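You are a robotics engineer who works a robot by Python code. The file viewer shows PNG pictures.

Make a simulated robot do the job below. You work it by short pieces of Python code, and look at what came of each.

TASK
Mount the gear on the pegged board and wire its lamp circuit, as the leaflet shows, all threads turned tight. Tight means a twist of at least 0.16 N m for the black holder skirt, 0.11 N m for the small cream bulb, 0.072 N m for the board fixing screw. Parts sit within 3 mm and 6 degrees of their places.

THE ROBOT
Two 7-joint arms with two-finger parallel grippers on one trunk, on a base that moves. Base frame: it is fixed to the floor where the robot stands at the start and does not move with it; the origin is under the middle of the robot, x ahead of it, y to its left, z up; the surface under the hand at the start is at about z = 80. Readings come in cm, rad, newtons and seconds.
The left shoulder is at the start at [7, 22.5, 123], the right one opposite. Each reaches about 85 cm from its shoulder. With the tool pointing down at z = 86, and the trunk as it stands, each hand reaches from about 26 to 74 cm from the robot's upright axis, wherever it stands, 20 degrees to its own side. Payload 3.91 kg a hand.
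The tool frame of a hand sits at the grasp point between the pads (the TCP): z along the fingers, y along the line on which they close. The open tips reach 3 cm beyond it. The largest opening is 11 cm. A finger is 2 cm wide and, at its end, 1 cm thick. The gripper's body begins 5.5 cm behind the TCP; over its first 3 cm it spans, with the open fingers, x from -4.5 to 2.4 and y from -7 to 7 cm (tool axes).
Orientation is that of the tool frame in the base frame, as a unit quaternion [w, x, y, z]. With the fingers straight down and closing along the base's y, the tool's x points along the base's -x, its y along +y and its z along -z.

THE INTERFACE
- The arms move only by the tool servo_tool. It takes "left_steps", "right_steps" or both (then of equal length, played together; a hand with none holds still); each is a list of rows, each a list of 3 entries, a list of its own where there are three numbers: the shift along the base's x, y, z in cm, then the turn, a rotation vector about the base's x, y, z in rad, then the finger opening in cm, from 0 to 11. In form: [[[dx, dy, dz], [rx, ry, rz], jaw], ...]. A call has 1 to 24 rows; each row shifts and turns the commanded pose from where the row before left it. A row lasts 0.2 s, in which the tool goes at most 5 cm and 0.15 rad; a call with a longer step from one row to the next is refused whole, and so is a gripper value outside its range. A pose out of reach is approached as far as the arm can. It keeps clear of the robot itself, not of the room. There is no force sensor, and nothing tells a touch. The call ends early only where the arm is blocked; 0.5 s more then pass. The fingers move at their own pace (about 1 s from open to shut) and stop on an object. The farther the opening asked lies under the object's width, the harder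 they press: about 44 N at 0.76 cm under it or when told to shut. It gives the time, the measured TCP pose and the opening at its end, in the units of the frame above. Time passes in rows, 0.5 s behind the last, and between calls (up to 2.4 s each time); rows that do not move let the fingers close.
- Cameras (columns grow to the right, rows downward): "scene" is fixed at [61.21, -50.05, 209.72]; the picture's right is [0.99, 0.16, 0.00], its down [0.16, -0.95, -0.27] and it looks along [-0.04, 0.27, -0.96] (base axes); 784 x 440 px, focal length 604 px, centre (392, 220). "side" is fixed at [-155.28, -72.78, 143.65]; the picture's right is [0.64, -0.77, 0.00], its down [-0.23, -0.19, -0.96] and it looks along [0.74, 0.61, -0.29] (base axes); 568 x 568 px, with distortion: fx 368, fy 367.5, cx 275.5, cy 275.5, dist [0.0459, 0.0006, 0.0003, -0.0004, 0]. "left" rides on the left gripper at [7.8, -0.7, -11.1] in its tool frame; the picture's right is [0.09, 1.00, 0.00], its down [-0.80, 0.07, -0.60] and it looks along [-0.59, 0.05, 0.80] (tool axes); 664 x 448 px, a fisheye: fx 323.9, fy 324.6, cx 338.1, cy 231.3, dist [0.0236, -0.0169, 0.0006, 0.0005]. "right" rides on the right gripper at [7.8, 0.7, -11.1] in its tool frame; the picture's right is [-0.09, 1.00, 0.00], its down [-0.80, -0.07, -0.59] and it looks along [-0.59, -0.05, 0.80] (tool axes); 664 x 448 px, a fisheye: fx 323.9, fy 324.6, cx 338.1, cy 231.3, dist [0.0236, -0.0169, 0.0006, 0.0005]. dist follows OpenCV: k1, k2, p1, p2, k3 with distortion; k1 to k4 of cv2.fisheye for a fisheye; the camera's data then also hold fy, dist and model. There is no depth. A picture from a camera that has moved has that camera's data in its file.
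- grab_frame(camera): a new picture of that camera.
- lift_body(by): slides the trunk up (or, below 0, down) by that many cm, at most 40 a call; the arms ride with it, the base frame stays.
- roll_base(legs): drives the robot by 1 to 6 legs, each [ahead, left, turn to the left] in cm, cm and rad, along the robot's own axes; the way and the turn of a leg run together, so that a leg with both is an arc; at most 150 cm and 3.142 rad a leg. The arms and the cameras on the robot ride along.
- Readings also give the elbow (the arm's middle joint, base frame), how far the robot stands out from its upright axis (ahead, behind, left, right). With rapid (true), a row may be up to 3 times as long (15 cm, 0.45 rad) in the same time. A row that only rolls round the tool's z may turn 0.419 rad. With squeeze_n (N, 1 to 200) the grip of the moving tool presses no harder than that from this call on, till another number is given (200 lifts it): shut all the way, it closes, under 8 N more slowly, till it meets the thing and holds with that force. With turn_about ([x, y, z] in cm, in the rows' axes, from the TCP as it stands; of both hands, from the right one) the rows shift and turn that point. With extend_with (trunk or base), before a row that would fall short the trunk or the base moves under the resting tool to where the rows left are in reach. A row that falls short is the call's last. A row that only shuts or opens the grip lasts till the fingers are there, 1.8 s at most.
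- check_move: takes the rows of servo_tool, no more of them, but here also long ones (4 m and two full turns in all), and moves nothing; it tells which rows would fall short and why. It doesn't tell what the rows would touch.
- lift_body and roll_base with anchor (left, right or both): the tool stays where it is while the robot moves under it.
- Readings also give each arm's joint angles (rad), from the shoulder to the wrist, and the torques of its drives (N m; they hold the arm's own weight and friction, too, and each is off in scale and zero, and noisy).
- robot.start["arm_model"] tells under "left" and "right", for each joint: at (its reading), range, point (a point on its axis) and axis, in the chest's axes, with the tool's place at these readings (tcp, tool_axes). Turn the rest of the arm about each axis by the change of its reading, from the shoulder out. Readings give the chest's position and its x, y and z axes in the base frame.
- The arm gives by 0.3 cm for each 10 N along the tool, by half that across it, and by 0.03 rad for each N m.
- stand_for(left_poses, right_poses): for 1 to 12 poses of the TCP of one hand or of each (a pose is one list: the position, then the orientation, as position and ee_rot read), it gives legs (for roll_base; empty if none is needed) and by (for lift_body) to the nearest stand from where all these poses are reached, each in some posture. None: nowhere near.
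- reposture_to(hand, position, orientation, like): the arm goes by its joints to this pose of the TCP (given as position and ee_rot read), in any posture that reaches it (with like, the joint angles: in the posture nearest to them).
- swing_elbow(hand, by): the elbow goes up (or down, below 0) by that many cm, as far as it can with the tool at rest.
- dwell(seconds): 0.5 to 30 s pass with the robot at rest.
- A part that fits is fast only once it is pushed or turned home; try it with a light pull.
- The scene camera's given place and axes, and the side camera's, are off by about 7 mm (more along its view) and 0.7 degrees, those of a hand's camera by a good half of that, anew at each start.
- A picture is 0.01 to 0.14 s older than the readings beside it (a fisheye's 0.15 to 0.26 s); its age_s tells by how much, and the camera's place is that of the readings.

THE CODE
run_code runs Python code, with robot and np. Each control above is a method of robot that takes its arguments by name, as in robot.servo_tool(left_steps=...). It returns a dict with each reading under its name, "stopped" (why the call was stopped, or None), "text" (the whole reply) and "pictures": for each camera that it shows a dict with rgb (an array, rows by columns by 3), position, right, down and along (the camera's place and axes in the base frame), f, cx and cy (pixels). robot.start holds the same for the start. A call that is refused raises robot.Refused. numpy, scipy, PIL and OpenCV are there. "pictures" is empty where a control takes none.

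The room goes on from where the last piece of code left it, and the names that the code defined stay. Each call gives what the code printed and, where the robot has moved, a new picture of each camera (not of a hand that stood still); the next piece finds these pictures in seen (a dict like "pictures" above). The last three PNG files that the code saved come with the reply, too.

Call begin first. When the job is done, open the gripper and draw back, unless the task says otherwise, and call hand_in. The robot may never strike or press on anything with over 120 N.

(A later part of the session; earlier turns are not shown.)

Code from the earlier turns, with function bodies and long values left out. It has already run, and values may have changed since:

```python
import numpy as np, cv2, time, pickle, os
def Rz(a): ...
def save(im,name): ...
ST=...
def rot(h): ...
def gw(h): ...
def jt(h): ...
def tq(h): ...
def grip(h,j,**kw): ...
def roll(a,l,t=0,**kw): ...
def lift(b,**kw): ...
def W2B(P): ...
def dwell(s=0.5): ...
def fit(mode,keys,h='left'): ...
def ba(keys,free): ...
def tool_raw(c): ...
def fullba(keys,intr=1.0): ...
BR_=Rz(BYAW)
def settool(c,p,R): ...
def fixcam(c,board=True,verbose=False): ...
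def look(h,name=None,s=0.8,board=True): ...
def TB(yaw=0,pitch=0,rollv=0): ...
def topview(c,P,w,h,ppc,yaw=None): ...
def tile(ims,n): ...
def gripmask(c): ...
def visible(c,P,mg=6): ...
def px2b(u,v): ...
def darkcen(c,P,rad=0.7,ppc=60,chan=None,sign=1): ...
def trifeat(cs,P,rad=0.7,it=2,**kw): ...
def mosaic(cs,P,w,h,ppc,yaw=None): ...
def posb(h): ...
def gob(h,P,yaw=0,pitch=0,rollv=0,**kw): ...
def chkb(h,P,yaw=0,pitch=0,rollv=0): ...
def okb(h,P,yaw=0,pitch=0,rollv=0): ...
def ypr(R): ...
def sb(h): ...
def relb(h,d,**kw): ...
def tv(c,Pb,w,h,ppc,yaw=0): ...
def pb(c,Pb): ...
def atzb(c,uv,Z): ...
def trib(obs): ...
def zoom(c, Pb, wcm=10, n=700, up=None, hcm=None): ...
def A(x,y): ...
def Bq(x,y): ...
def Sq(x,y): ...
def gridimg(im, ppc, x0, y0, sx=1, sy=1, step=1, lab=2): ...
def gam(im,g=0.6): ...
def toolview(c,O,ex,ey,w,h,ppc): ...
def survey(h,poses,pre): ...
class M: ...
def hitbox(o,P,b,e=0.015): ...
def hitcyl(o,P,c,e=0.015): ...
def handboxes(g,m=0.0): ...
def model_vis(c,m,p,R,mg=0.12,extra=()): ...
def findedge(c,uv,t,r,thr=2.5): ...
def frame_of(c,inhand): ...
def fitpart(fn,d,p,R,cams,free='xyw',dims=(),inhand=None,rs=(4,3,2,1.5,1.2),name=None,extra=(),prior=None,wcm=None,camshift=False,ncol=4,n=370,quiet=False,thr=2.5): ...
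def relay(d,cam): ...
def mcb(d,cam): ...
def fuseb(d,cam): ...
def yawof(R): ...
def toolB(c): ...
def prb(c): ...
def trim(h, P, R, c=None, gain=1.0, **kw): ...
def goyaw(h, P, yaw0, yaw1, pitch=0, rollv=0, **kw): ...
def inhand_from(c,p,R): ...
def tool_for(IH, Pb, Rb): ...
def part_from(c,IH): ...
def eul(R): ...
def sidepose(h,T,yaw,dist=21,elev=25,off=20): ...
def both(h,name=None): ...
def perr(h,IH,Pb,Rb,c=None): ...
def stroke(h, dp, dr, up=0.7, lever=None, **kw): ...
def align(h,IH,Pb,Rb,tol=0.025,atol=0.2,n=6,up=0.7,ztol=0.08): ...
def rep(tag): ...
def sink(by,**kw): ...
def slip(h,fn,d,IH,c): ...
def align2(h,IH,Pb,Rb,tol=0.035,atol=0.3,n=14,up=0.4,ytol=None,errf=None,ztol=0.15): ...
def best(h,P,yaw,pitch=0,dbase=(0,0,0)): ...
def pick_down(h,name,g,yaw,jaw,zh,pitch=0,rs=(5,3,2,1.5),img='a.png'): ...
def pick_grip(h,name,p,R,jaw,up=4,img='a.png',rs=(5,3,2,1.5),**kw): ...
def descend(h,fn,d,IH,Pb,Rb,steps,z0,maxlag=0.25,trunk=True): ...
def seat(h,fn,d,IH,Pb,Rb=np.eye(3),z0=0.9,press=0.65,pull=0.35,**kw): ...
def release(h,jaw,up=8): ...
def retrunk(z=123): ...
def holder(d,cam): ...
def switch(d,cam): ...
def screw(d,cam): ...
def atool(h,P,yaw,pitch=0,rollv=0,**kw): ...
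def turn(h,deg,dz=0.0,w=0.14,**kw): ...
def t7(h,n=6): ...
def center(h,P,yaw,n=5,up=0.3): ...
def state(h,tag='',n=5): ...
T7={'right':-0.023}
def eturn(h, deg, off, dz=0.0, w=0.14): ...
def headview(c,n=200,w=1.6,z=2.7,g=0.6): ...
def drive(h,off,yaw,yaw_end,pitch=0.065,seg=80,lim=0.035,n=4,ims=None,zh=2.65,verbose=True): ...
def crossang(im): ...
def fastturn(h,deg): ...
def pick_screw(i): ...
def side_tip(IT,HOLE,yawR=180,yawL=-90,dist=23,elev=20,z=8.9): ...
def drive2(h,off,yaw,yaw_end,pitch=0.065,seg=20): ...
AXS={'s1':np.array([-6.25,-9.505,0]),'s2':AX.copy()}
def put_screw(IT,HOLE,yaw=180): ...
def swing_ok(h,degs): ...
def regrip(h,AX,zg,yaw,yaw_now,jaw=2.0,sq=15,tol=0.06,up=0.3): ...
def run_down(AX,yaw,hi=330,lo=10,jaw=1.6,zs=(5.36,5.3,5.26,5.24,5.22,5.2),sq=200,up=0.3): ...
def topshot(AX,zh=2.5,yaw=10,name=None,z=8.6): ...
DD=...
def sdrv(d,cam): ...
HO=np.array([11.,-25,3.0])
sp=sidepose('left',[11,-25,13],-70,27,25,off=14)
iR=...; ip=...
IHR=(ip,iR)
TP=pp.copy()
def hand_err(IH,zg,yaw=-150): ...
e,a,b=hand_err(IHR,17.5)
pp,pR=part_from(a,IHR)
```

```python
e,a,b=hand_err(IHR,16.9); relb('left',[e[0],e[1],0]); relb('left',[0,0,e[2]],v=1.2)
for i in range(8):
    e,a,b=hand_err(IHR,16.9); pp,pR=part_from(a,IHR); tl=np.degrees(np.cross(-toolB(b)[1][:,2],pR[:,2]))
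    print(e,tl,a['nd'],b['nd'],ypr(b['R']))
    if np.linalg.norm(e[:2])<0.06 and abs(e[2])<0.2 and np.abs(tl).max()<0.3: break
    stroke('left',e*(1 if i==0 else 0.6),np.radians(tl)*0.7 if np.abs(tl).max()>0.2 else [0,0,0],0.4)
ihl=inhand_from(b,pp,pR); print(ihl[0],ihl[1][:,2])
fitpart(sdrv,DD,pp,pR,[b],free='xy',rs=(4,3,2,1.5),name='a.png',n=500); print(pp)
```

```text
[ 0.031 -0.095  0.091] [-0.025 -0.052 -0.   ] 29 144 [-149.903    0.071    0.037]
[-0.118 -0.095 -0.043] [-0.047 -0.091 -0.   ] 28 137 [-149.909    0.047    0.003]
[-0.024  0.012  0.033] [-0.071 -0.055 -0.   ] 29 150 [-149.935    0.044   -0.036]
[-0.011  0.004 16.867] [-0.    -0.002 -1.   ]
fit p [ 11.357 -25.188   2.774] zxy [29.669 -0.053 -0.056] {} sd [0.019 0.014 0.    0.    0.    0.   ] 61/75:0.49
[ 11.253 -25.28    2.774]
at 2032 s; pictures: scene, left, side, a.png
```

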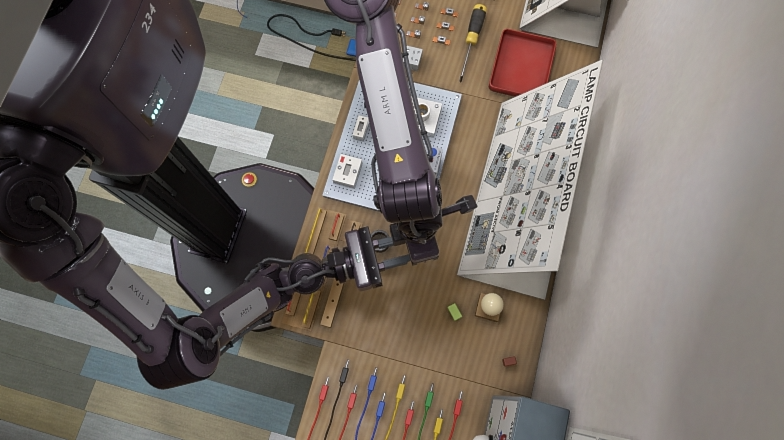

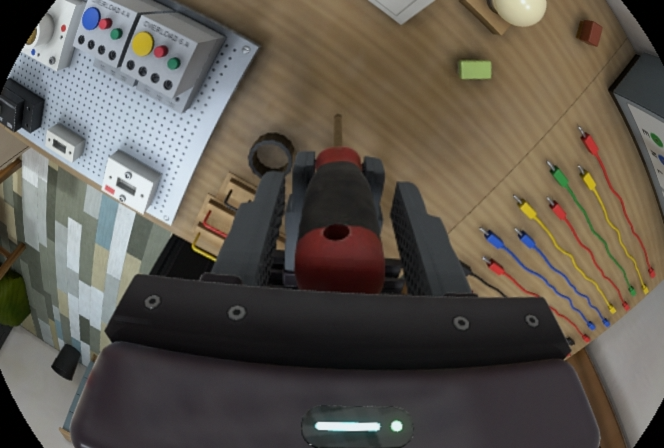

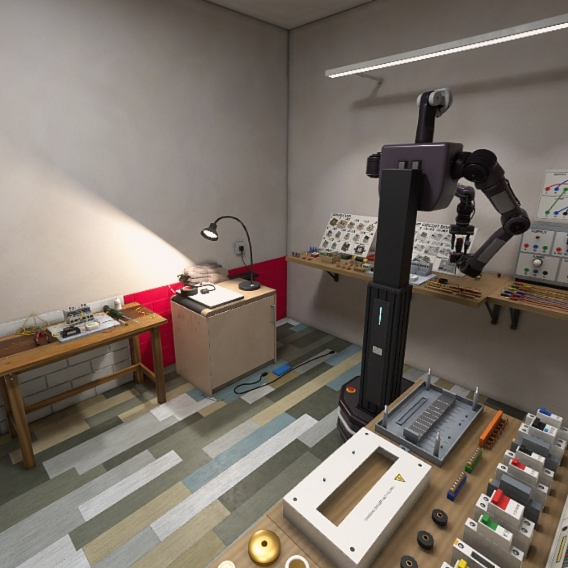

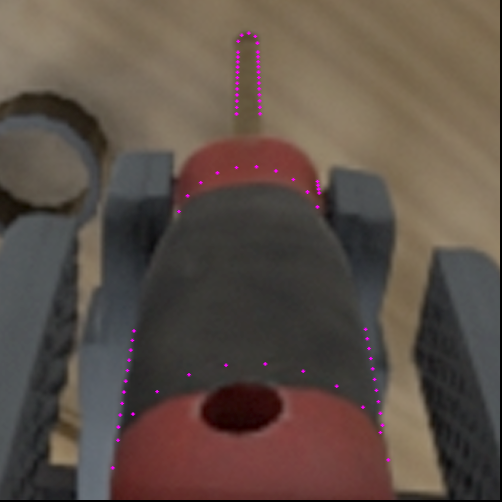

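```python
grip('left',0.0,squeeze_n=200); a,b=both('right'); print(gw('left'),gw('right'))
HANDOVER=dict(right=toolB(a),left=toolB(b),IHR=IHR)
if 2.8<gw('left')<3.6:
    grip('right',6.0); dwell(0.5); c1=look('left'); print(gw('left'))
    Rb=BR_.T@rot('right'); relb('right',-Rb[:,2]*7,v=1.5)
    a,b=both('left')
    d1,ip,iR=fitpart(sdrv,DD,ihl[0],ihl[1],[a,b],free='xyzuv',inhand='left',rs=(3,2,1.5),name='a.png',n=500); print(iR[:,2],a['nd'],b['nd'])
```

```text
3.26 2.62
3.26
fit p [ 0.195 -0.041 16.744] zxy  {} sd [0.033 0.012 0.013 0.074 0.115 0.   ] 52/58:0.47 57/67:0.41
[-0.009  0.003 -1.   ] 138 0
at 2039 s; pictures: scene, right, left, side, a.png
```

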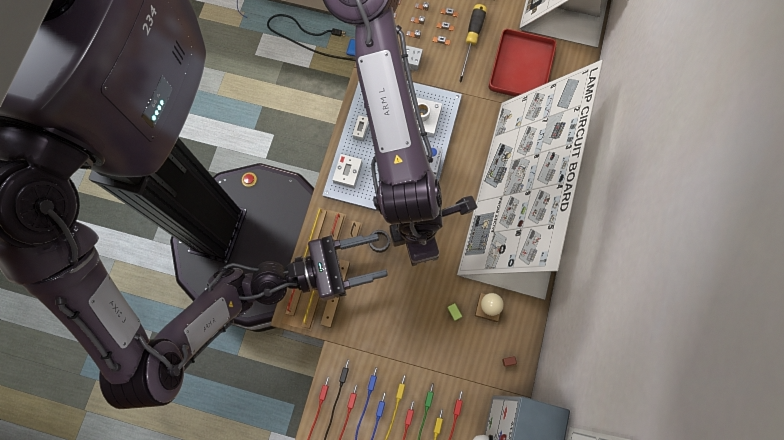

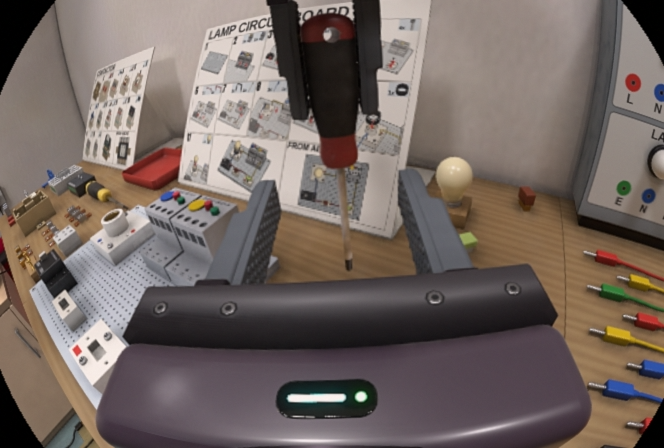

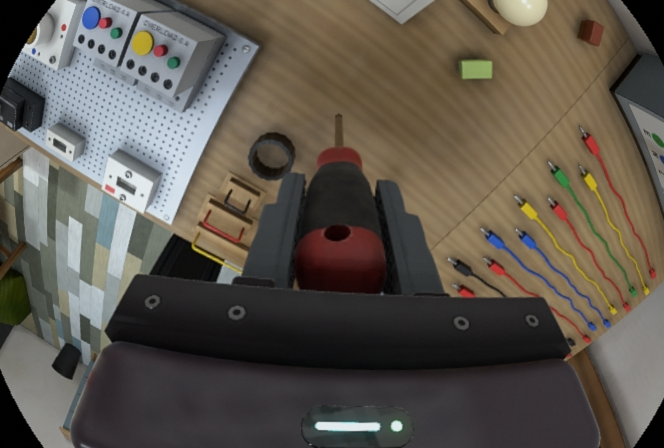

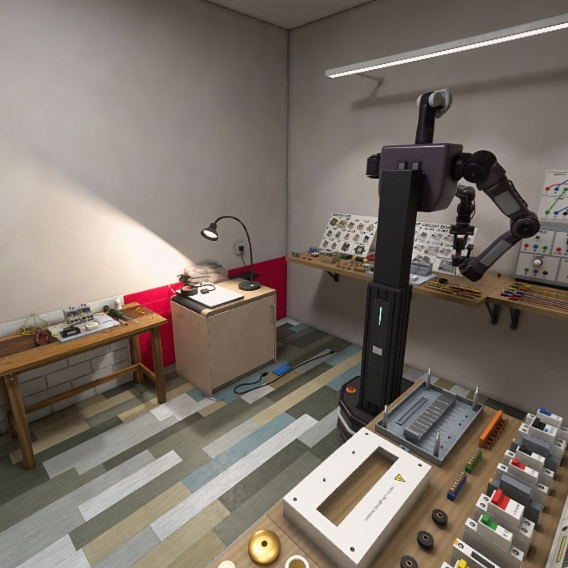

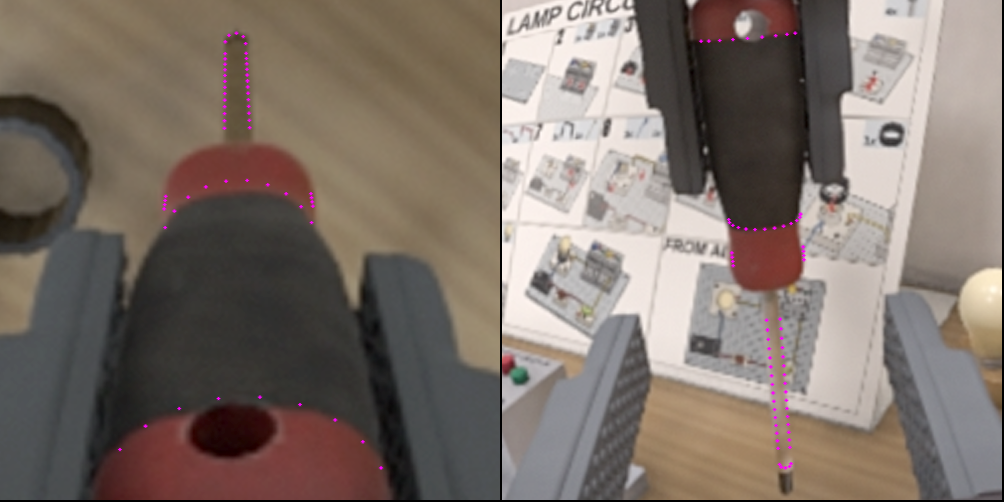

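```python
IHL=(np.array([0.02,-0.03,16.8]),ihl[1])
grip('right',11)
if okb('left',posb('left')+[0,0,17.5],-150):
    relb('left',[0,0,17.5],v=2); b=look('left'); tip=part_from(b,IHL)[0]; print(tip)
    Rb=BR_.T@TB(210,90); P=tip-Rb@np.array([6.3,0.3,-4.5]); print(P,posb('right'))
    if okb('right',P,210,90):
        gob('right',P,210,90,v=1.5); ims=[]; TIPV=[]
        for yw in (-150,-172.5,-195,-217.5,-240):
            if yw!=-150: turn('left',-22.5)
            a,b=both('left'); TIPV.append((a,b)); tip=part_from(a,IHL)[0]
            ims.append(gam(zoom(b,tip+[0,0,0.7],2.4,260,hcm=3.2),0.6))
        save(tile(ims,5),'a.png')
```

```text
[ 11.264 -25.095  20.274]
[ 15.011 -22.585  13.974] [  3.06  -29.827  14.335]
at 2054 s; pictures: scene, right, left, side, a.png
```

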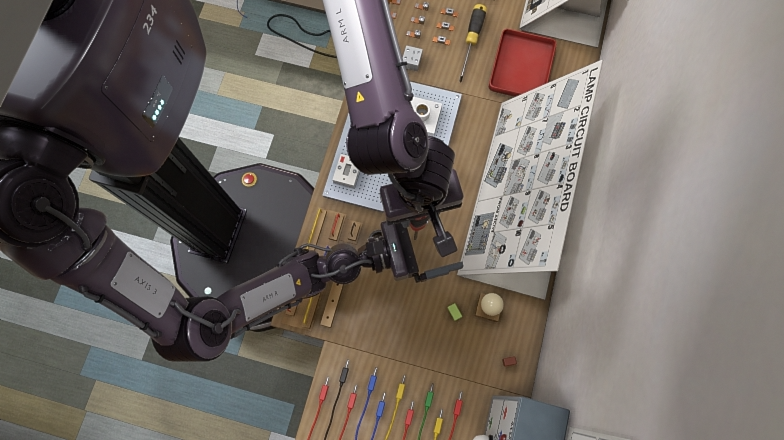

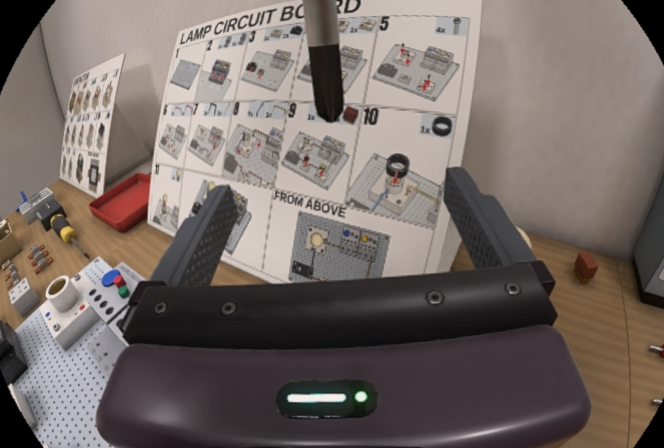

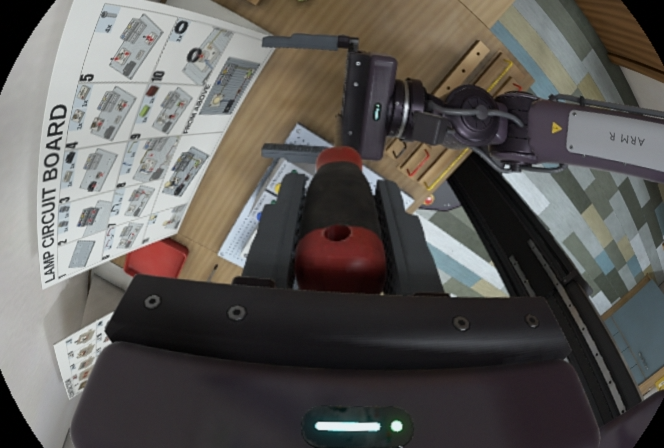

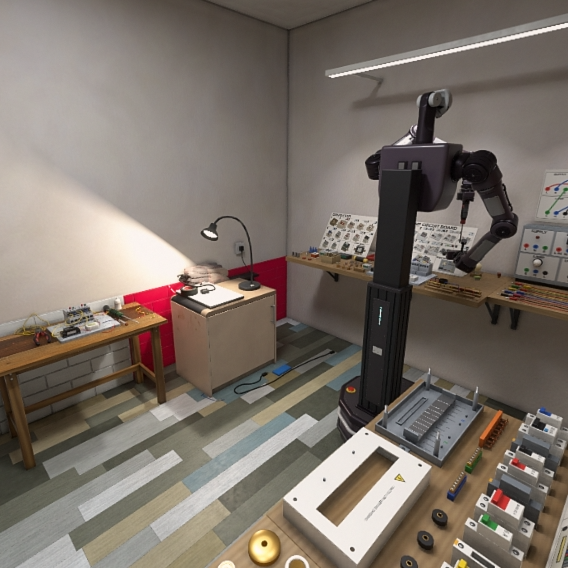

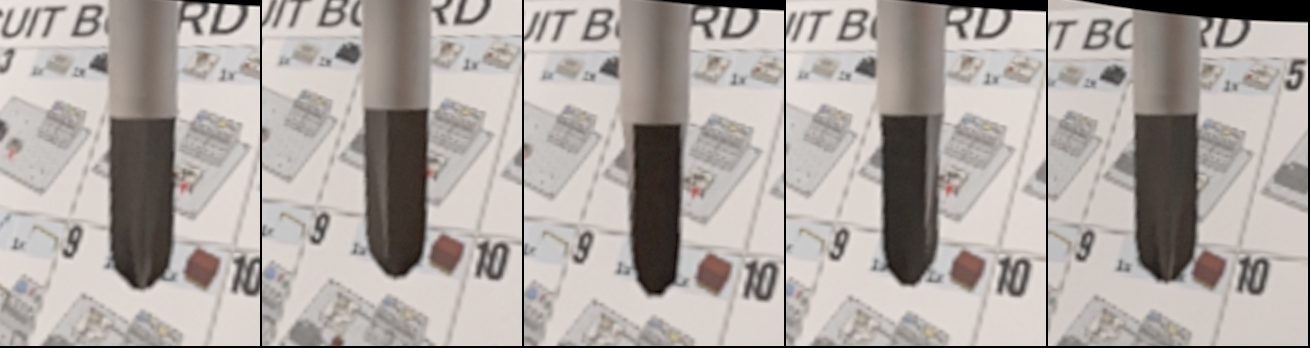

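```python
Rb=BR_.T@rot('right'); relb('right',-Rb[:,2]*9+[0,-2,2],v=2)
gob('left',[0,-5,36],-200.3); sb('left')
for P,yw,pt in (([4,-33,17],205,55),([2,-33,17],180,10),([0,-32,18],120,-15),([-4,-28,16],90,-40)):
    if not okb('right',P,yw,pt): break
    gob('right',P,yw,pt); print(posb('right'),jt('right'),W2B(ST['right_elbow']))
def handpts(P,yaw,pitch=0,rollv=0,jaw=11,Rb=None):
    Rb=BR_.T@TB(yaw,pitch,rollv) if Rb is None else Rb; B=handboxes(jaw)+[np.array([[6.5,-2,-14.5],[10.5,2,-10.5]]),np.array([[-4.5,-4.5,-26],[4.5,4.5,-10]])]; out=[]
    for b in B:
        g=np.stack(np.meshgrid(*[np.linspace(b[0][i],b[1][i],max(2,int((b[1][i]-b[0][i])/0.5)+1)) for i in range(3)]),-1).reshape(-1,3); out.append(g)
    return np.array(P,float)+np.vstack(out)@Rb.T
OBS={'shelf':(-13,41,-90,60,-1.4),'board':(-12,12,-15.5,15.5,0),'rel_lo':(3.3,6.3,-12.8,-1.2,2.13),'rel_hi':(6.3,11.3,-12.8,-1.2,7.5),'mcb_lo':(-8.82,-4.78,6.78,15.03,2.14),'mcb_hi':(-8.82,-4.78,8.5,13.25,3.66),'lever':(-7.8,-5.8,9.6,12.4,4.7),'fuseb':(-9.2,-6.8,-1.3,3.7,2.13),'sw':(-10.45,-5.5,-12.65,-6.35,2.13),'holder':(0.69,8.32,3.76,11.4,2.14),'hcyl':(2.72,6.28,5.8,9.36,4.55),'racks':(-13,-1.5,-45,-17.5,3.2),'ring':(1,5.6,-24.8,-20.2,1.5),'bulb':(26.5,31.6,-32.9,-27.9,6.6)}
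def clear(pts,n=3):
    out=[]
    for k,(x0,x1,y0,y1,z) in OBS.items():
        d=np.c_[np.maximum(x0-pts[:,0],pts[:,0]-x1),np.maximum(y0-pts[:,1],pts[:,1]-y1),pts[:,2]-z]
        dd=np.linalg.norm(np.maximum(d,0),axis=1)+np.minimum(d.max(1),0); out.append((round(float(dd.min()),2),k))
    return sorted(out)[:n]
for k,A_ in AXS.items():
    sp=sidepose('right',A_+[0,0,2.6],90,22,30,off=20); pts=handpts(*sp,jaw=0)
    print(k,sp,clear(pts),np.linalg.norm(pts[:,:2]-A_[:2],axis=1).min(),chkb('right',*sp)[:60])
```

```text
left B [ 0.083 -4.902 35.865] yaw,pitch,roll [159.12   -0.25   -0.058] gw 3.26 q [ 2.19   0.656 -2.213  2.138 -1.122  0.283 -0.534] t 2057.5
[  3.941 -33.092  17.205] [ 0.862  0.991 -1.936  1.976  0.494 -0.578 -2.056] [-20.546 -66.987  47.795]
[  2.085 -32.757  16.795] [ 0.99   0.656 -1.436  1.787 -1.326 -0.637 -0.576] [-12.549 -59.739  46.625]
[ -0.088 -31.993  17.965] [ 1.115  0.717 -1.518  1.726 -1.262 -0.138  0.407] [-12.163 -61.478  49.785]
[ -3.906 -28.065  16.185] [ 0.773  0.953 -1.41   1.881 -0.73  -0.026  0.618] [-20.586 -66.327  46.825]
s1 (array([ -5.489, -14.958,  10.08 ]), 90, -40) [(5.27, 'sw'), (5.43, 'racks'), (7.25, 'board')] 2.8643001084812836 every row is in reach
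s2 (array([ -8.972, -14.943,  10.08 ]), 90, -40) [(5.27, 'sw'), (5.44, 'racks'), (7.25, 'board')] 2.8643001084812836 every row is in reach
h1 (array([ 8.041,  4.957, 10.08 ]), 90, -40) [(2.8, 'hcyl'), (3.87, 'rel_hi'), (5.11, 'holder')] 2.864300108481282 right hand would fall short: row 1 (row 1: the arm would mee
h2 (array([ 2.451, -0.643, 10.08 ]), 90, -40) [(2.9, 'rel_hi'), (5.37, 'rel_lo'), (5.54, 'hcyl')] 2.8643001084812827 every row is in reach
at 2065 s; pictures: scene, right, left, side
```

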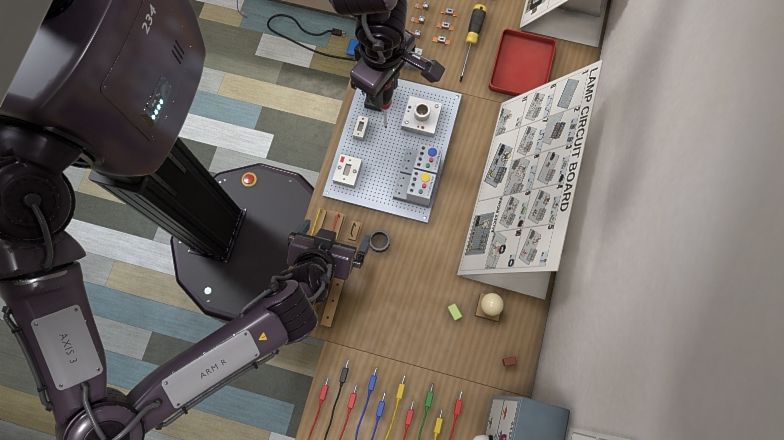

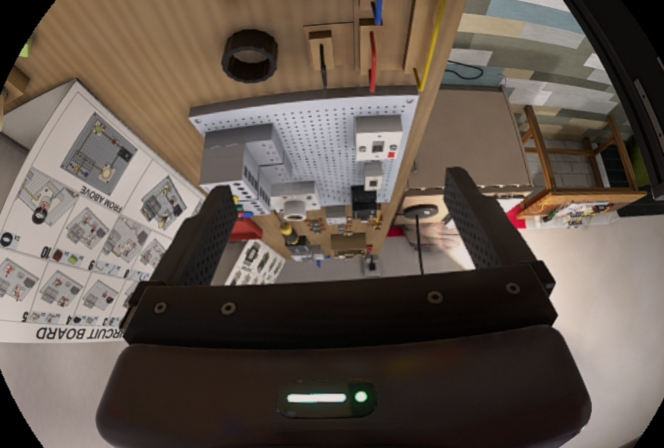

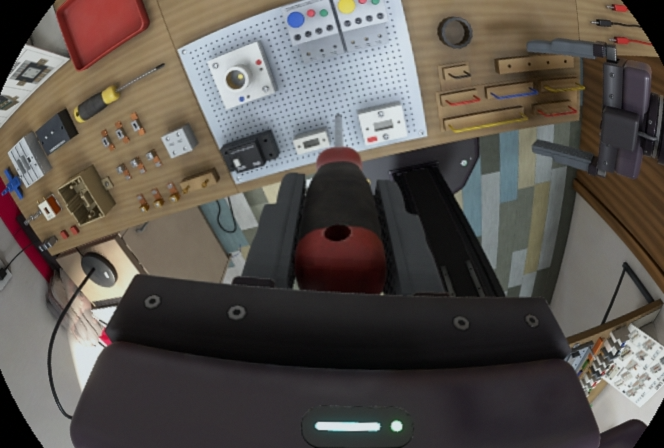

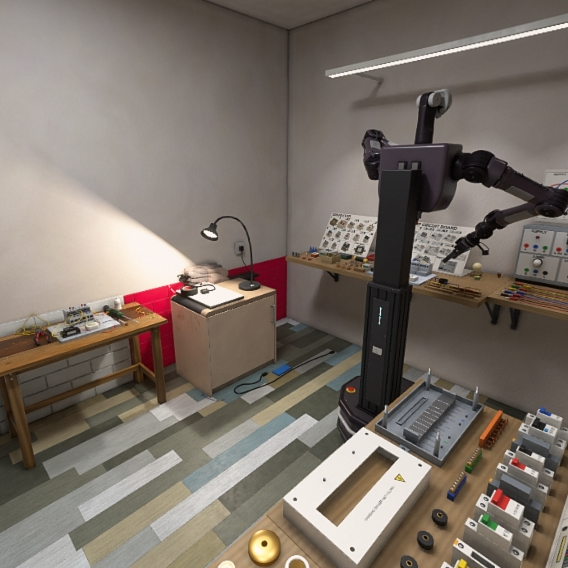

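```python
IT=(np.array([0.0,0.0,17.1]),(BR_.T@TB(0)).T)   # part frame = board axes turned with the yaw
AX=AXS['s1']
gob('left',[AX[0],AX[1],25],-200.3,v=2); gob('left',[AX[0],AX[1],20.8],-200.3,v=1.2)
sp=sidepose('right',AX+[0,0,2.8],90,18,24,off=22); pts=handpts(*sp,jaw=11); print(sp,clear(pts),np.linalg.norm(pts[:,:2]-AX[:2],axis=1).min())
def tipm(d,cam):
    m=M(cam); m.side(0,0,d['r'],1.6,d['L'],24); m.circle(0,0,d['zb'],d['r'],16); m.cyls.append((0,0,d['r'],d['zb']-1,10)); m.cyls.append((0,0,1.24,10.4,20))
    return m
DT=dict(r=0.3,zb=1.57,L=6.5)
if okb('right',*sp):
    gob('right',*sp,v=2); CAL=[]; ims=[]
    yw=-200.3
    for y2 in (-200.3,-110.3,-155.3,-245.3,-290.3):
        if y2!=yw: turn('left',y2-yw); yw=y2
        a,b=both('left'); CAL.append((a,b)); tip=part_from(a,IT)[0]; print(yw,tip,a['nd'],b['nd'])
        ims.append(gam(zoom(b,tip+[0,0,0.2],2.4,260,hcm=4.2),0.7))
    save(tile(ims,5),'a.png')
    d1,ip,iR=fitpart(tipm,DT,IT[0],IT[1],[b for a,b in CAL],free='xyzuv',dims=('r',),inhand='left',rs=(4,3,2,1.5),name='b.png',n=260,ncol=5); print(iR[:,2])
```

```text
(array([ -5.489, -12.136,   7.558]), 90, -44) [(2.74, 'sw'), (3.49, 'rel_lo'), (4.62, 'racks')] 3.4982415456849707
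-200.3 [-5.972 -9.425  3.977] 371 159
-110.3 [-6.097 -9.375  3.877] 182 159
-155.3 [-6.128 -9.445  3.919] 246 157
-245.3 [-6.091 -9.491  3.807] 220 152
-290.3 [-6.235 -9.549  3.85 ] 85 151
fit p [-0.064  0.004 17.015] zxy  {'r': 0.326} sd [0.016 0.014 0.006 0.227 0.288 0.   ] 46/49:0.29 51/51:0.27 49/49:0.41 51/51:0.27 49/51:0.29
[ 0.001 -0.001 -1.   ]
at 2085 s; pictures: scene, right, left, side, a.png, b.png
```

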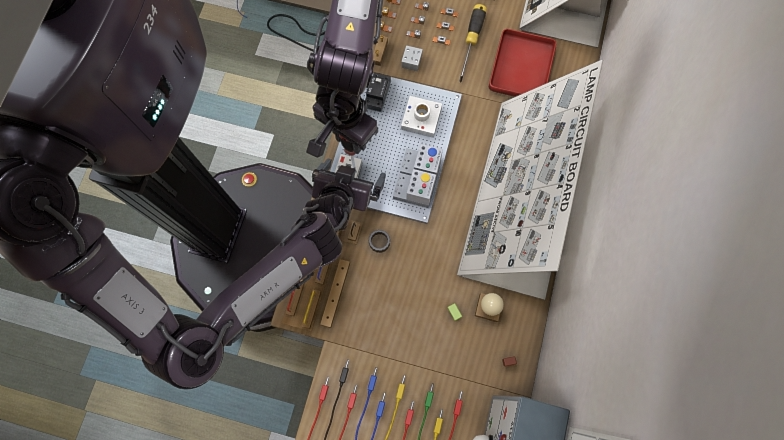

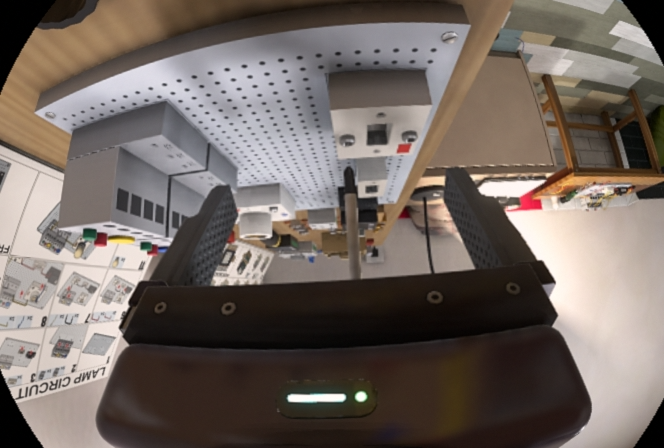

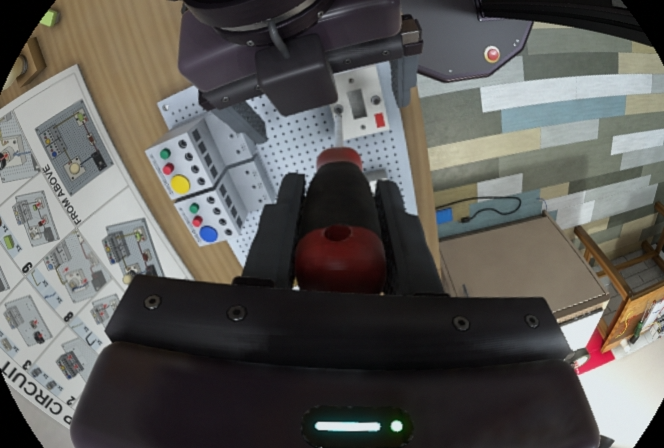

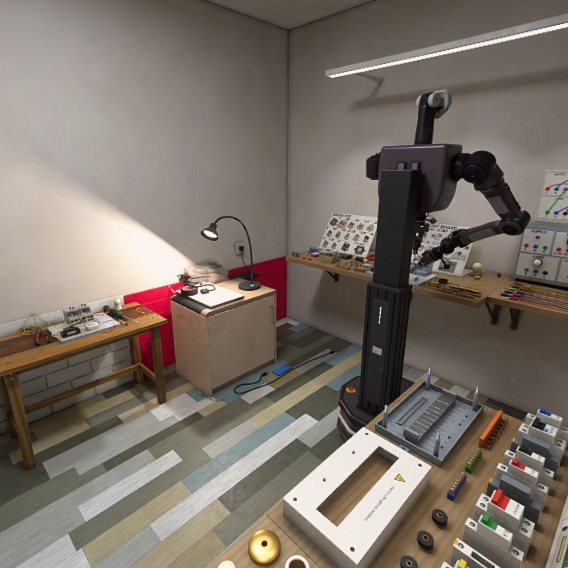

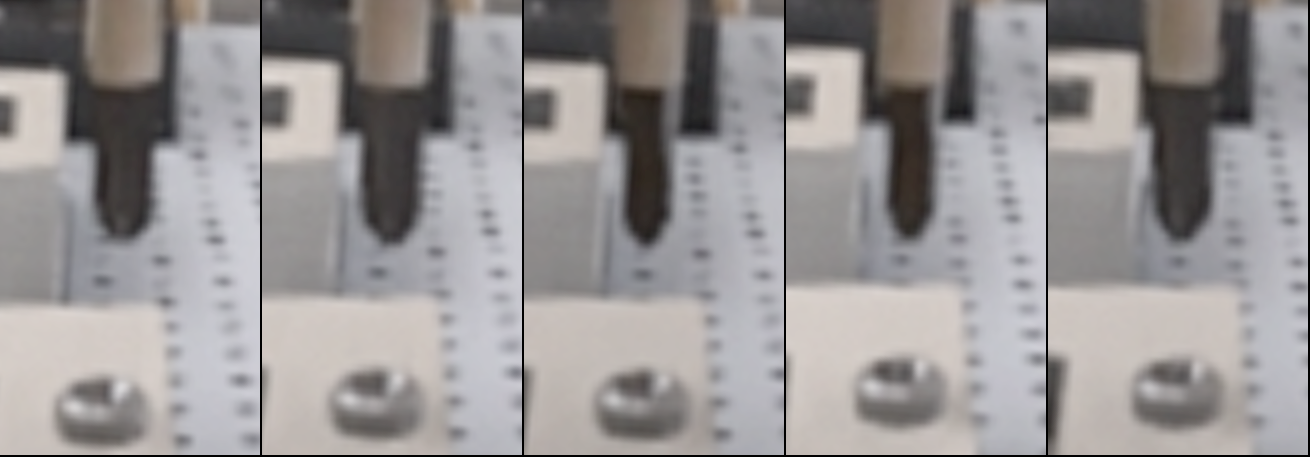

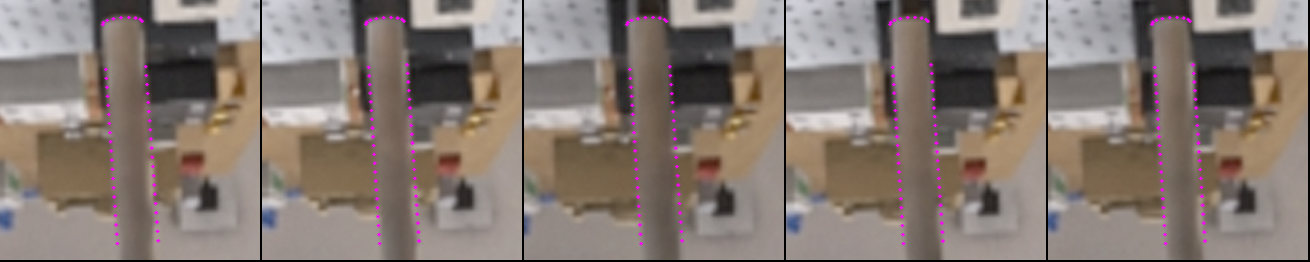

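```python
IT=(np.array([-0.064,0.004,17.02]),IT[1])
turn('left',180); Ti=[]; Tr=[]
for i in range(12):
    turn('left',-6); Ti.append(tq('left')[6]); Tr.append([t7('left',1) for k in range(3)])
print(np.round(Ti,3),np.mean(Ti),np.std(Ti)); print(np.mean(Tr,0),np.std(Tr))
T7['left']=float(np.mean(Tr))
turn('left',72); sb('left')
z,c=align2('left',IT,AX+[0,0,2.95],Rz(-110.3),tol=0.04,n=20,atol=0.35,ytol=1.0)
def sideview(tag=None,T=None):
    a,b=both('left'); tip=part_from(a,IT)[0]
    return gam(zoom(b,np.array([AX[0],AX[1],3.0]),2.4,220,hcm=3.0),0.7),a,b,tip
im,a,b,tip=sideview(); save(im,'a.png'); print(tip-AX)
```

```text
[-0.01  0.04 -0.03 -0.04  0.09  0.02 -0.06  0.04  0.05  0.04 -0.03 -0.07] 0.003333333333333332 0.048016200969626444
[ 0.033  0.009 -0.009] 0.02649685515930774
left B [-6.134 -9.507 21.025] yaw,pitch,roll [-110.577   -0.135   -0.218] gw 3.26 q [ 1.438  0.616 -1.909  2.058 -1.246 -0.286  1.065] t 2117.7
align [0.11 0.15 0.12 0.07 0.09 0.08 0.02] err [-0.022  0.004  0.063] [ 0.015 -0.062  0.089] dots 181
[0.03  0.001 2.892]
at 2132 s; pictures: scene, left, side, a.png
```

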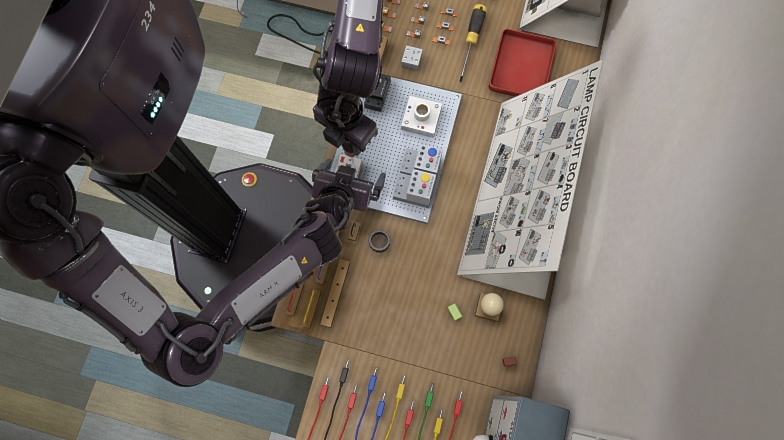

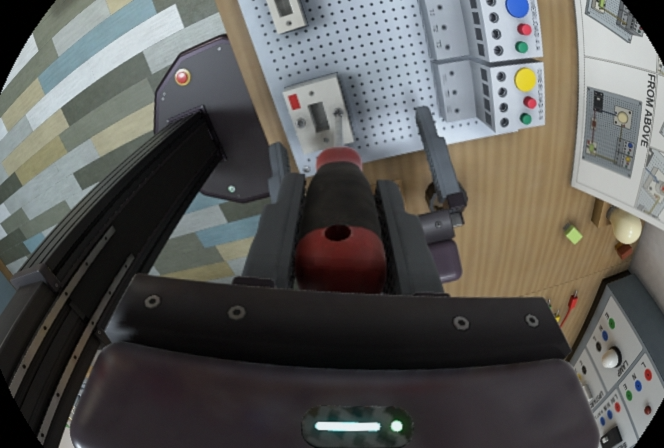

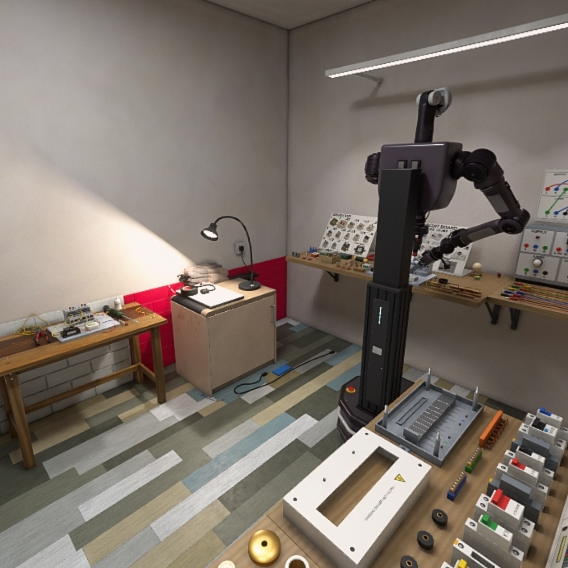

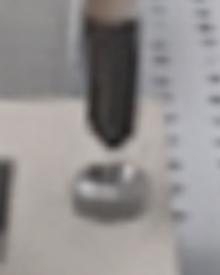

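```python
def tipstate(tag=''):
    im,a,b,tip=sideview()
    _,p2,_=fitpart(tipm,dict(DT,r=0.326),tip,np.eye(3),[b],free='xz',rs=(3,2,1.5),quiet=True)
    print(tag,'tip(hand)',np.round(tip-AX,2),'tip(seen)',np.round(p2-AX,2),'yaw %.1f'%ypr(a['R'])[0],'tq',np.round(tq('left'),2),'gw',gw('left'))
    return im,tip
ims=[]; zc=tip[2]
for s in (0.25,0.2,0.15,0.15,0.15,0.15):
    sink(-s); zc-=s; im,tip=tipstate('cmd %.2f'%zc); ims.append(im)
    if tip[2]-zc>0.22: break
save(tile(ims,6),'a.png')
```

```text
cmd 2.64 tip(hand) [0.06 0.01 2.66] tip(seen) [0.05 0.01 2.67] yaw -110.4 tq [14.55 -0.02  4.1   3.28 -0.04 -0.15  0.02] gw 3.26
cmd 2.44 tip(hand) [0.08 0.02 2.47] tip(seen) [0.07 0.02 2.47] yaw -110.4 tq [14.68 -0.47  4.33  3.35 -0.03 -0.14  0.01] gw 3.26
cmd 2.29 tip(hand) [0.02 0.01 2.39] tip(seen) [0.03 0.01 2.38] yaw -110.4 tq [13.85  0.05  3.75  2.26  0.04 -0.23  0.03] gw 3.26
cmd 2.14 tip(hand) [0.02 0.01 2.39] tip(seen) [0.03 0.01 2.38] yaw -110.4 tq [12.83  0.05  3.19  2.03  0.28 -0.27  0.04] gw 3.26
at 2138 s; pictures: scene, right, left, side, a.png
```

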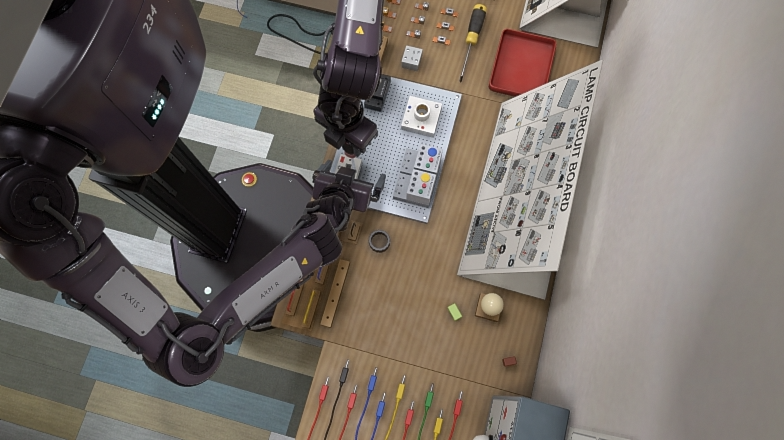

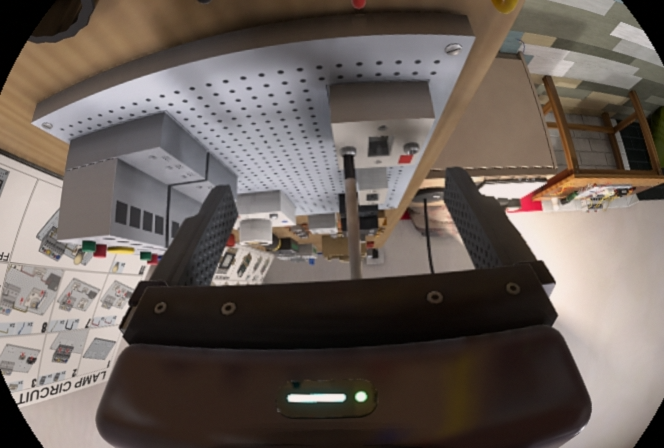

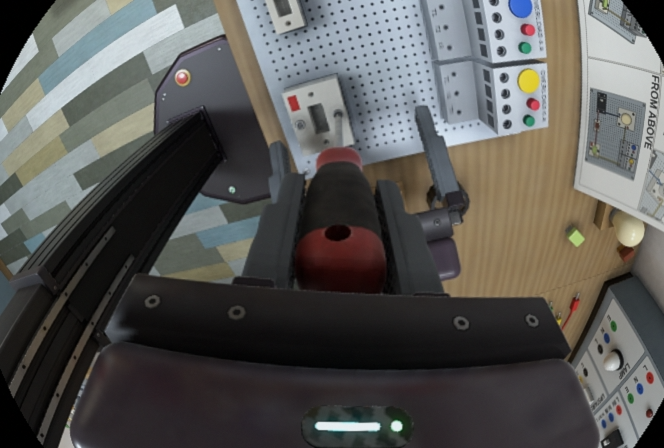

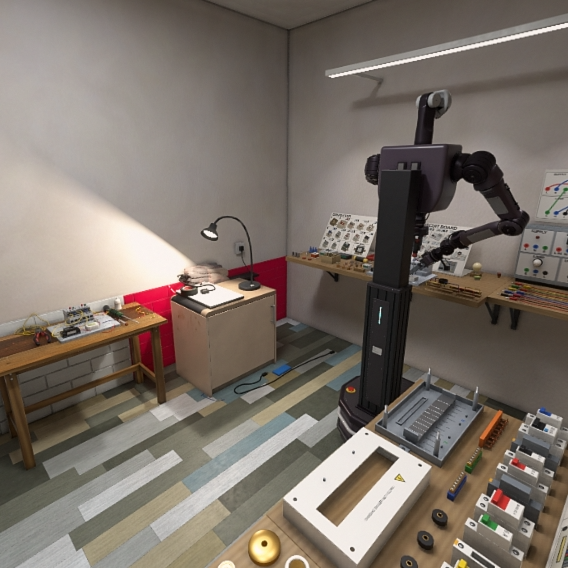

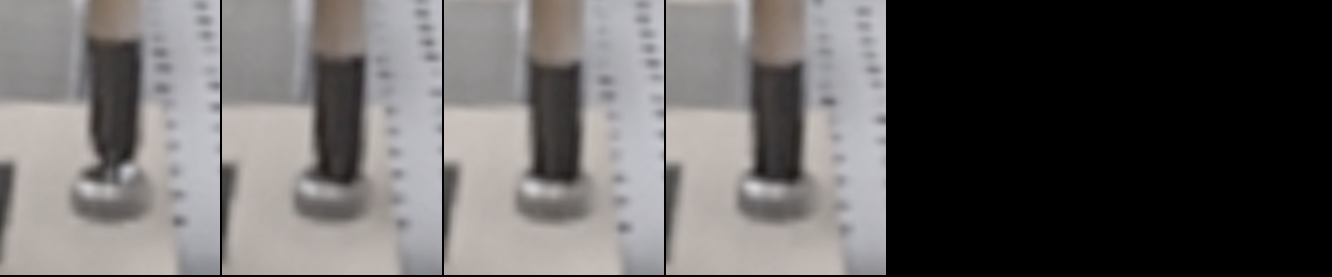

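```python
sink(-0.12); im,tip=tipstate('pressed'); ims=[im]
def tstep(deg,n=4):
    turn('left',-deg); T0=tq('left')[6]; Tr=[t7('left',1) for k in range(n)]
    c=look('left',s=0); tip=part_from(c,IT)[0]
    print('yaw %.1f'%ypr(c['R'])[0],'T now %.2f'%T0,'rest',np.round(Tr,2),'mean %.3f'%(np.mean(Tr)-T7['left']),'tip',np.round(tip-AX,2),'q1 %.1f'%tq('left')[0],'gw',gw('left'))
    return T0,float(np.mean(Tr)-T7['left']),tip
for i in range(5):
    T0,Tm,tip=tstep(4)
    if abs(Tm)>0.11 or tip[2]>2.5: break
im,tip=tipstate(); ims.append(im); save(tile(ims,6),'a.png')
```

```text
pressed tip(hand) [0.02 0.01 2.39] tip(seen) [0.02 0.01 2.39] yaw -110.5 tq [12.38 -0.14  2.92  1.69  0.38 -0.31  0.05] gw 3.26
yaw -114.6 T now 0.01 rest [0.12 0.06 0.09 0.11] mean 0.084 tip [0.02 0.01 2.35] q1 11.9 gw 3.26
yaw -118.1 T now -0.03 rest [-0.03  0.   -0.01 -0.04] mean -0.031 tip [0.02 0.01 2.29] q1 12.3 gw 3.26
yaw -122.1 T now -0.07 rest [-0.04 -0.04 -0.05  0.01] mean -0.041 tip [ 0.02 -0.    2.29] q1 12.4 gw 3.26
yaw -126.2 T now -0.25 rest [-0.13 -0.11 -0.13 -0.1 ] mean -0.128 tip [0.03 0.   2.29] q1 12.9 gw 3.26
 tip(hand) [0.03 0.   2.29] tip(seen) [0.02 0.   2.29] yaw -126.2 tq [13.1  -0.23  3.27  1.69  0.15 -0.4  -0.03] gw 3.26
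at 2151 s; pictures: scene, left, side, a.png
```

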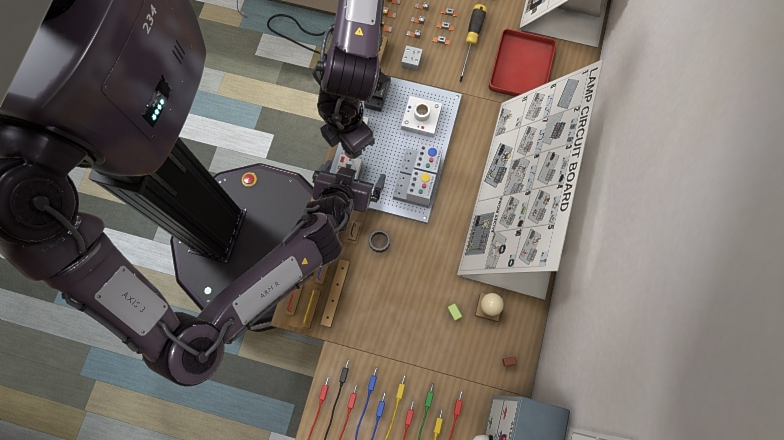

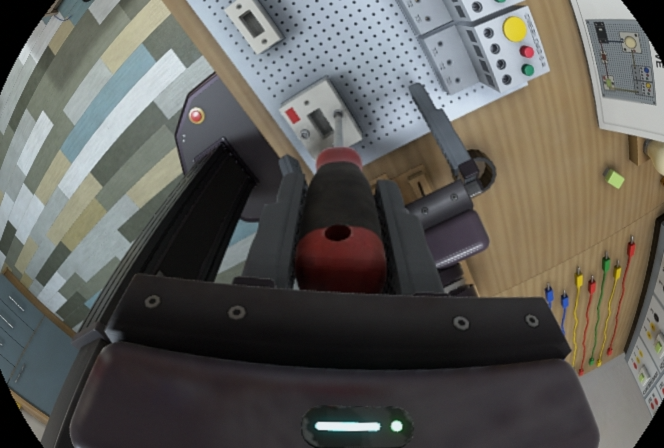

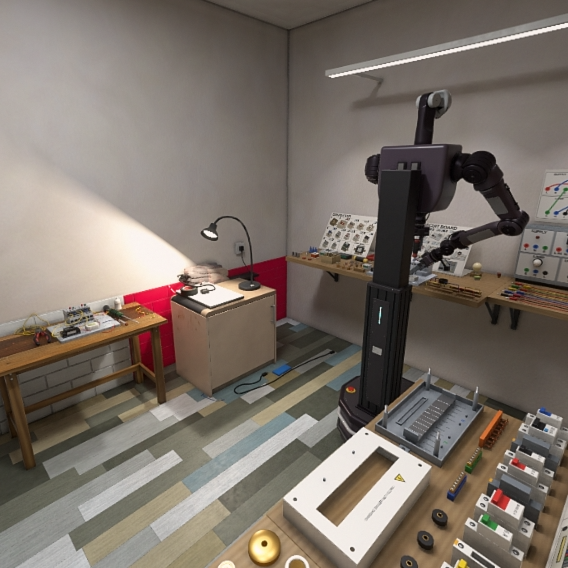

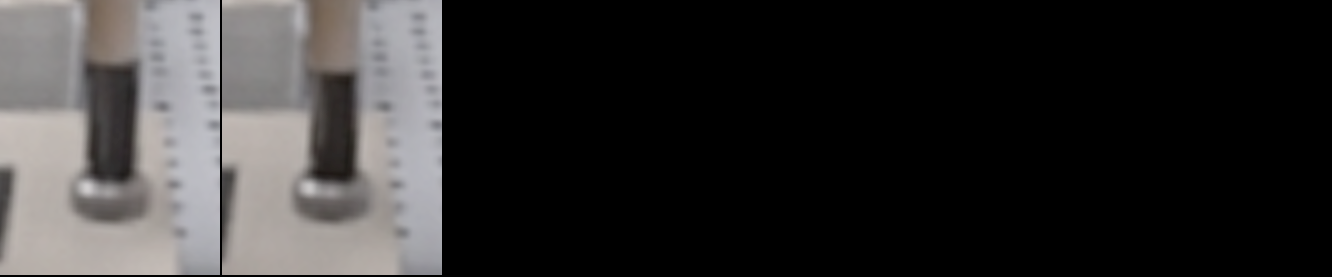

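```python
for i in range(3):
    T0,Tm,tip=tstep(2,n=3)
    if abs(Tm)>0.1 or tip[2]>2.45: break
```

```text
yaw -128.0 T now -0.20 rest [-0.22 -0.1  -0.13] mean -0.161 tip [0.03 0.   2.29] q1 12.6 gw 3.26
at 2153 s; pictures: scene, side
```

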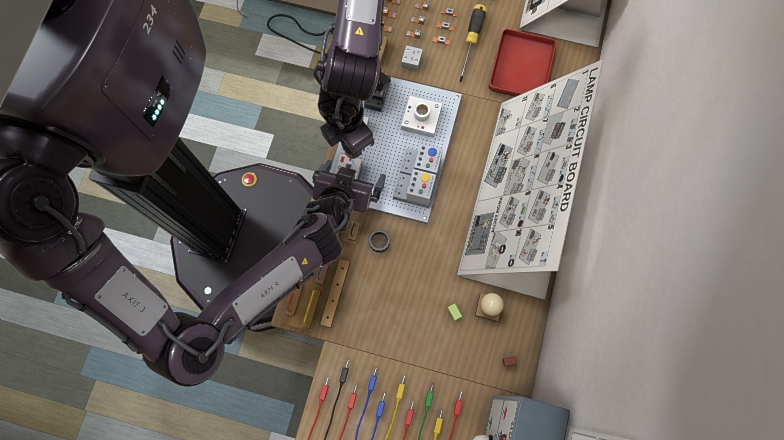

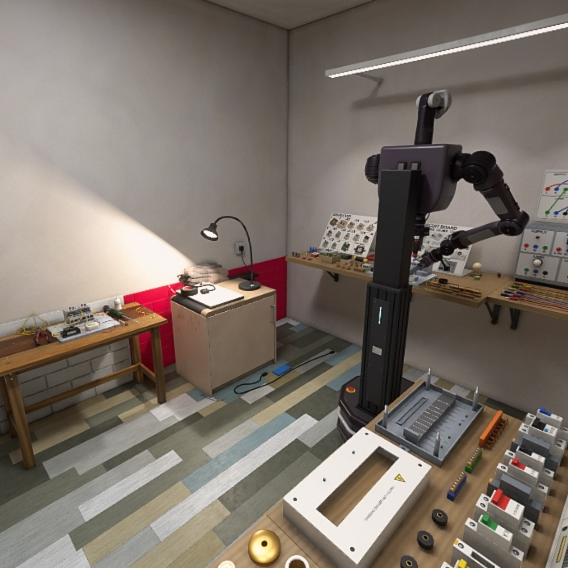

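```python
TIGHT={'s1':0.2}
def unseat(up=1.3):
    turn('left',2); sink(0.5); sink(up-0.5); relb('left',[0,0,1.0],v=1)
def engage(yaw,zs=2.39):
    z,c=align2('left',IT,AX+[0,0,2.95],Rz(yaw),tol=0.045,n=20,atol=0.35,ytol=1.0); zc=z; ims=[]
    for s in (z-2.5,0.2,0.15,0.2):
        sink(-s); zc-=s; im,tip=tipstate('cmd %.2f'%zc); ims.append(im)
        if tip[2]>2.48 and zc<2.35: print('not in the recess'); return False,ims
    return True,ims
def tighten(lim=0.125,n=14):
    for i in range(n):
        T0,Tm,tip=tstep(2,n=3)
        if tip[2]>2.48: print('cams out'); return 0
        if -(T0+3*Tm)/4>lim: return -(T0+3*Tm)/4
    return 0
unseat(); AX=AXS['s2']
gob('left',[AX[0],AX[1],21],-107,v=1.5)
ok,ims=engage(-107)
if ok: TIGHT['s2']=tighten(); ims.append(tipstate()[0])
save(tile(ims,6),'a.png'); print(TIGHT)
```

```text
align [0.11 0.16 0.05 0.06 0.14 0.1  0.  ] err [-0.003  0.004  0.007] [0.038 0.075 0.119] dots 178
cmd 2.50 tip(hand) [-0.01 -0.    2.54] tip(seen) [-0.07 -0.    2.53] yaw -107.1 tq [13.73  0.19  4.15  3.79 -0.05 -0.11 -0.02] gw 3.25
cmd 2.30 tip(hand) [ 0.01 -0.01  2.35] tip(seen) [ 0.01 -0.01  2.35] yaw -107.1 tq [13.68 -0.11  4.1   4.08 -0.04 -0.18  0.02] gw 3.25
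cmd 2.15 tip(hand) [ 0.01 -0.01  2.28] tip(seen) [-0.07 -0.01  2.28] yaw -107.2 tq [12.82 -0.02  3.74  3.44  0.06 -0.16  0.02] gw 3.25
cmd 1.95 tip(hand) [ 0.01 -0.01  2.29] tip(seen) [ 0.   -0.01  2.29] yaw -107.1 tq [11.81  0.38  2.86  2.54 -0.09 -0.26 -0.02] gw 3.25
yaw -108.6 T now -0.03 rest [-0.02 -0.04 -0.02] mean -0.037 tip [ 0.01 -0.02  2.3 ] q1 11.6 gw 3.25
yaw -110.7 T now -0.01 rest [ 0.01 -0.12 -0.08] mean -0.074 tip [ 0.01 -0.02  2.29] q1 12.4 gw 3.25
yaw -112.5 T now -0.26 rest [-0.12 -0.13 -0.12] mean -0.134 tip [ 0.01 -0.02  2.28] q1 12.1 gw 3.25
 tip(hand) [ 0.01 -0.02  2.29] tip(seen) [ 0.01 -0.02  2.28] yaw -112.5 tq [12.03  0.04  3.14  2.7   0.13 -0.23 -0.07] gw 3.25
{'s1': 0.2, 's2': np.float64(0.165625)}
at 2183 s; pictures: scene, right, left, side, a.png
```

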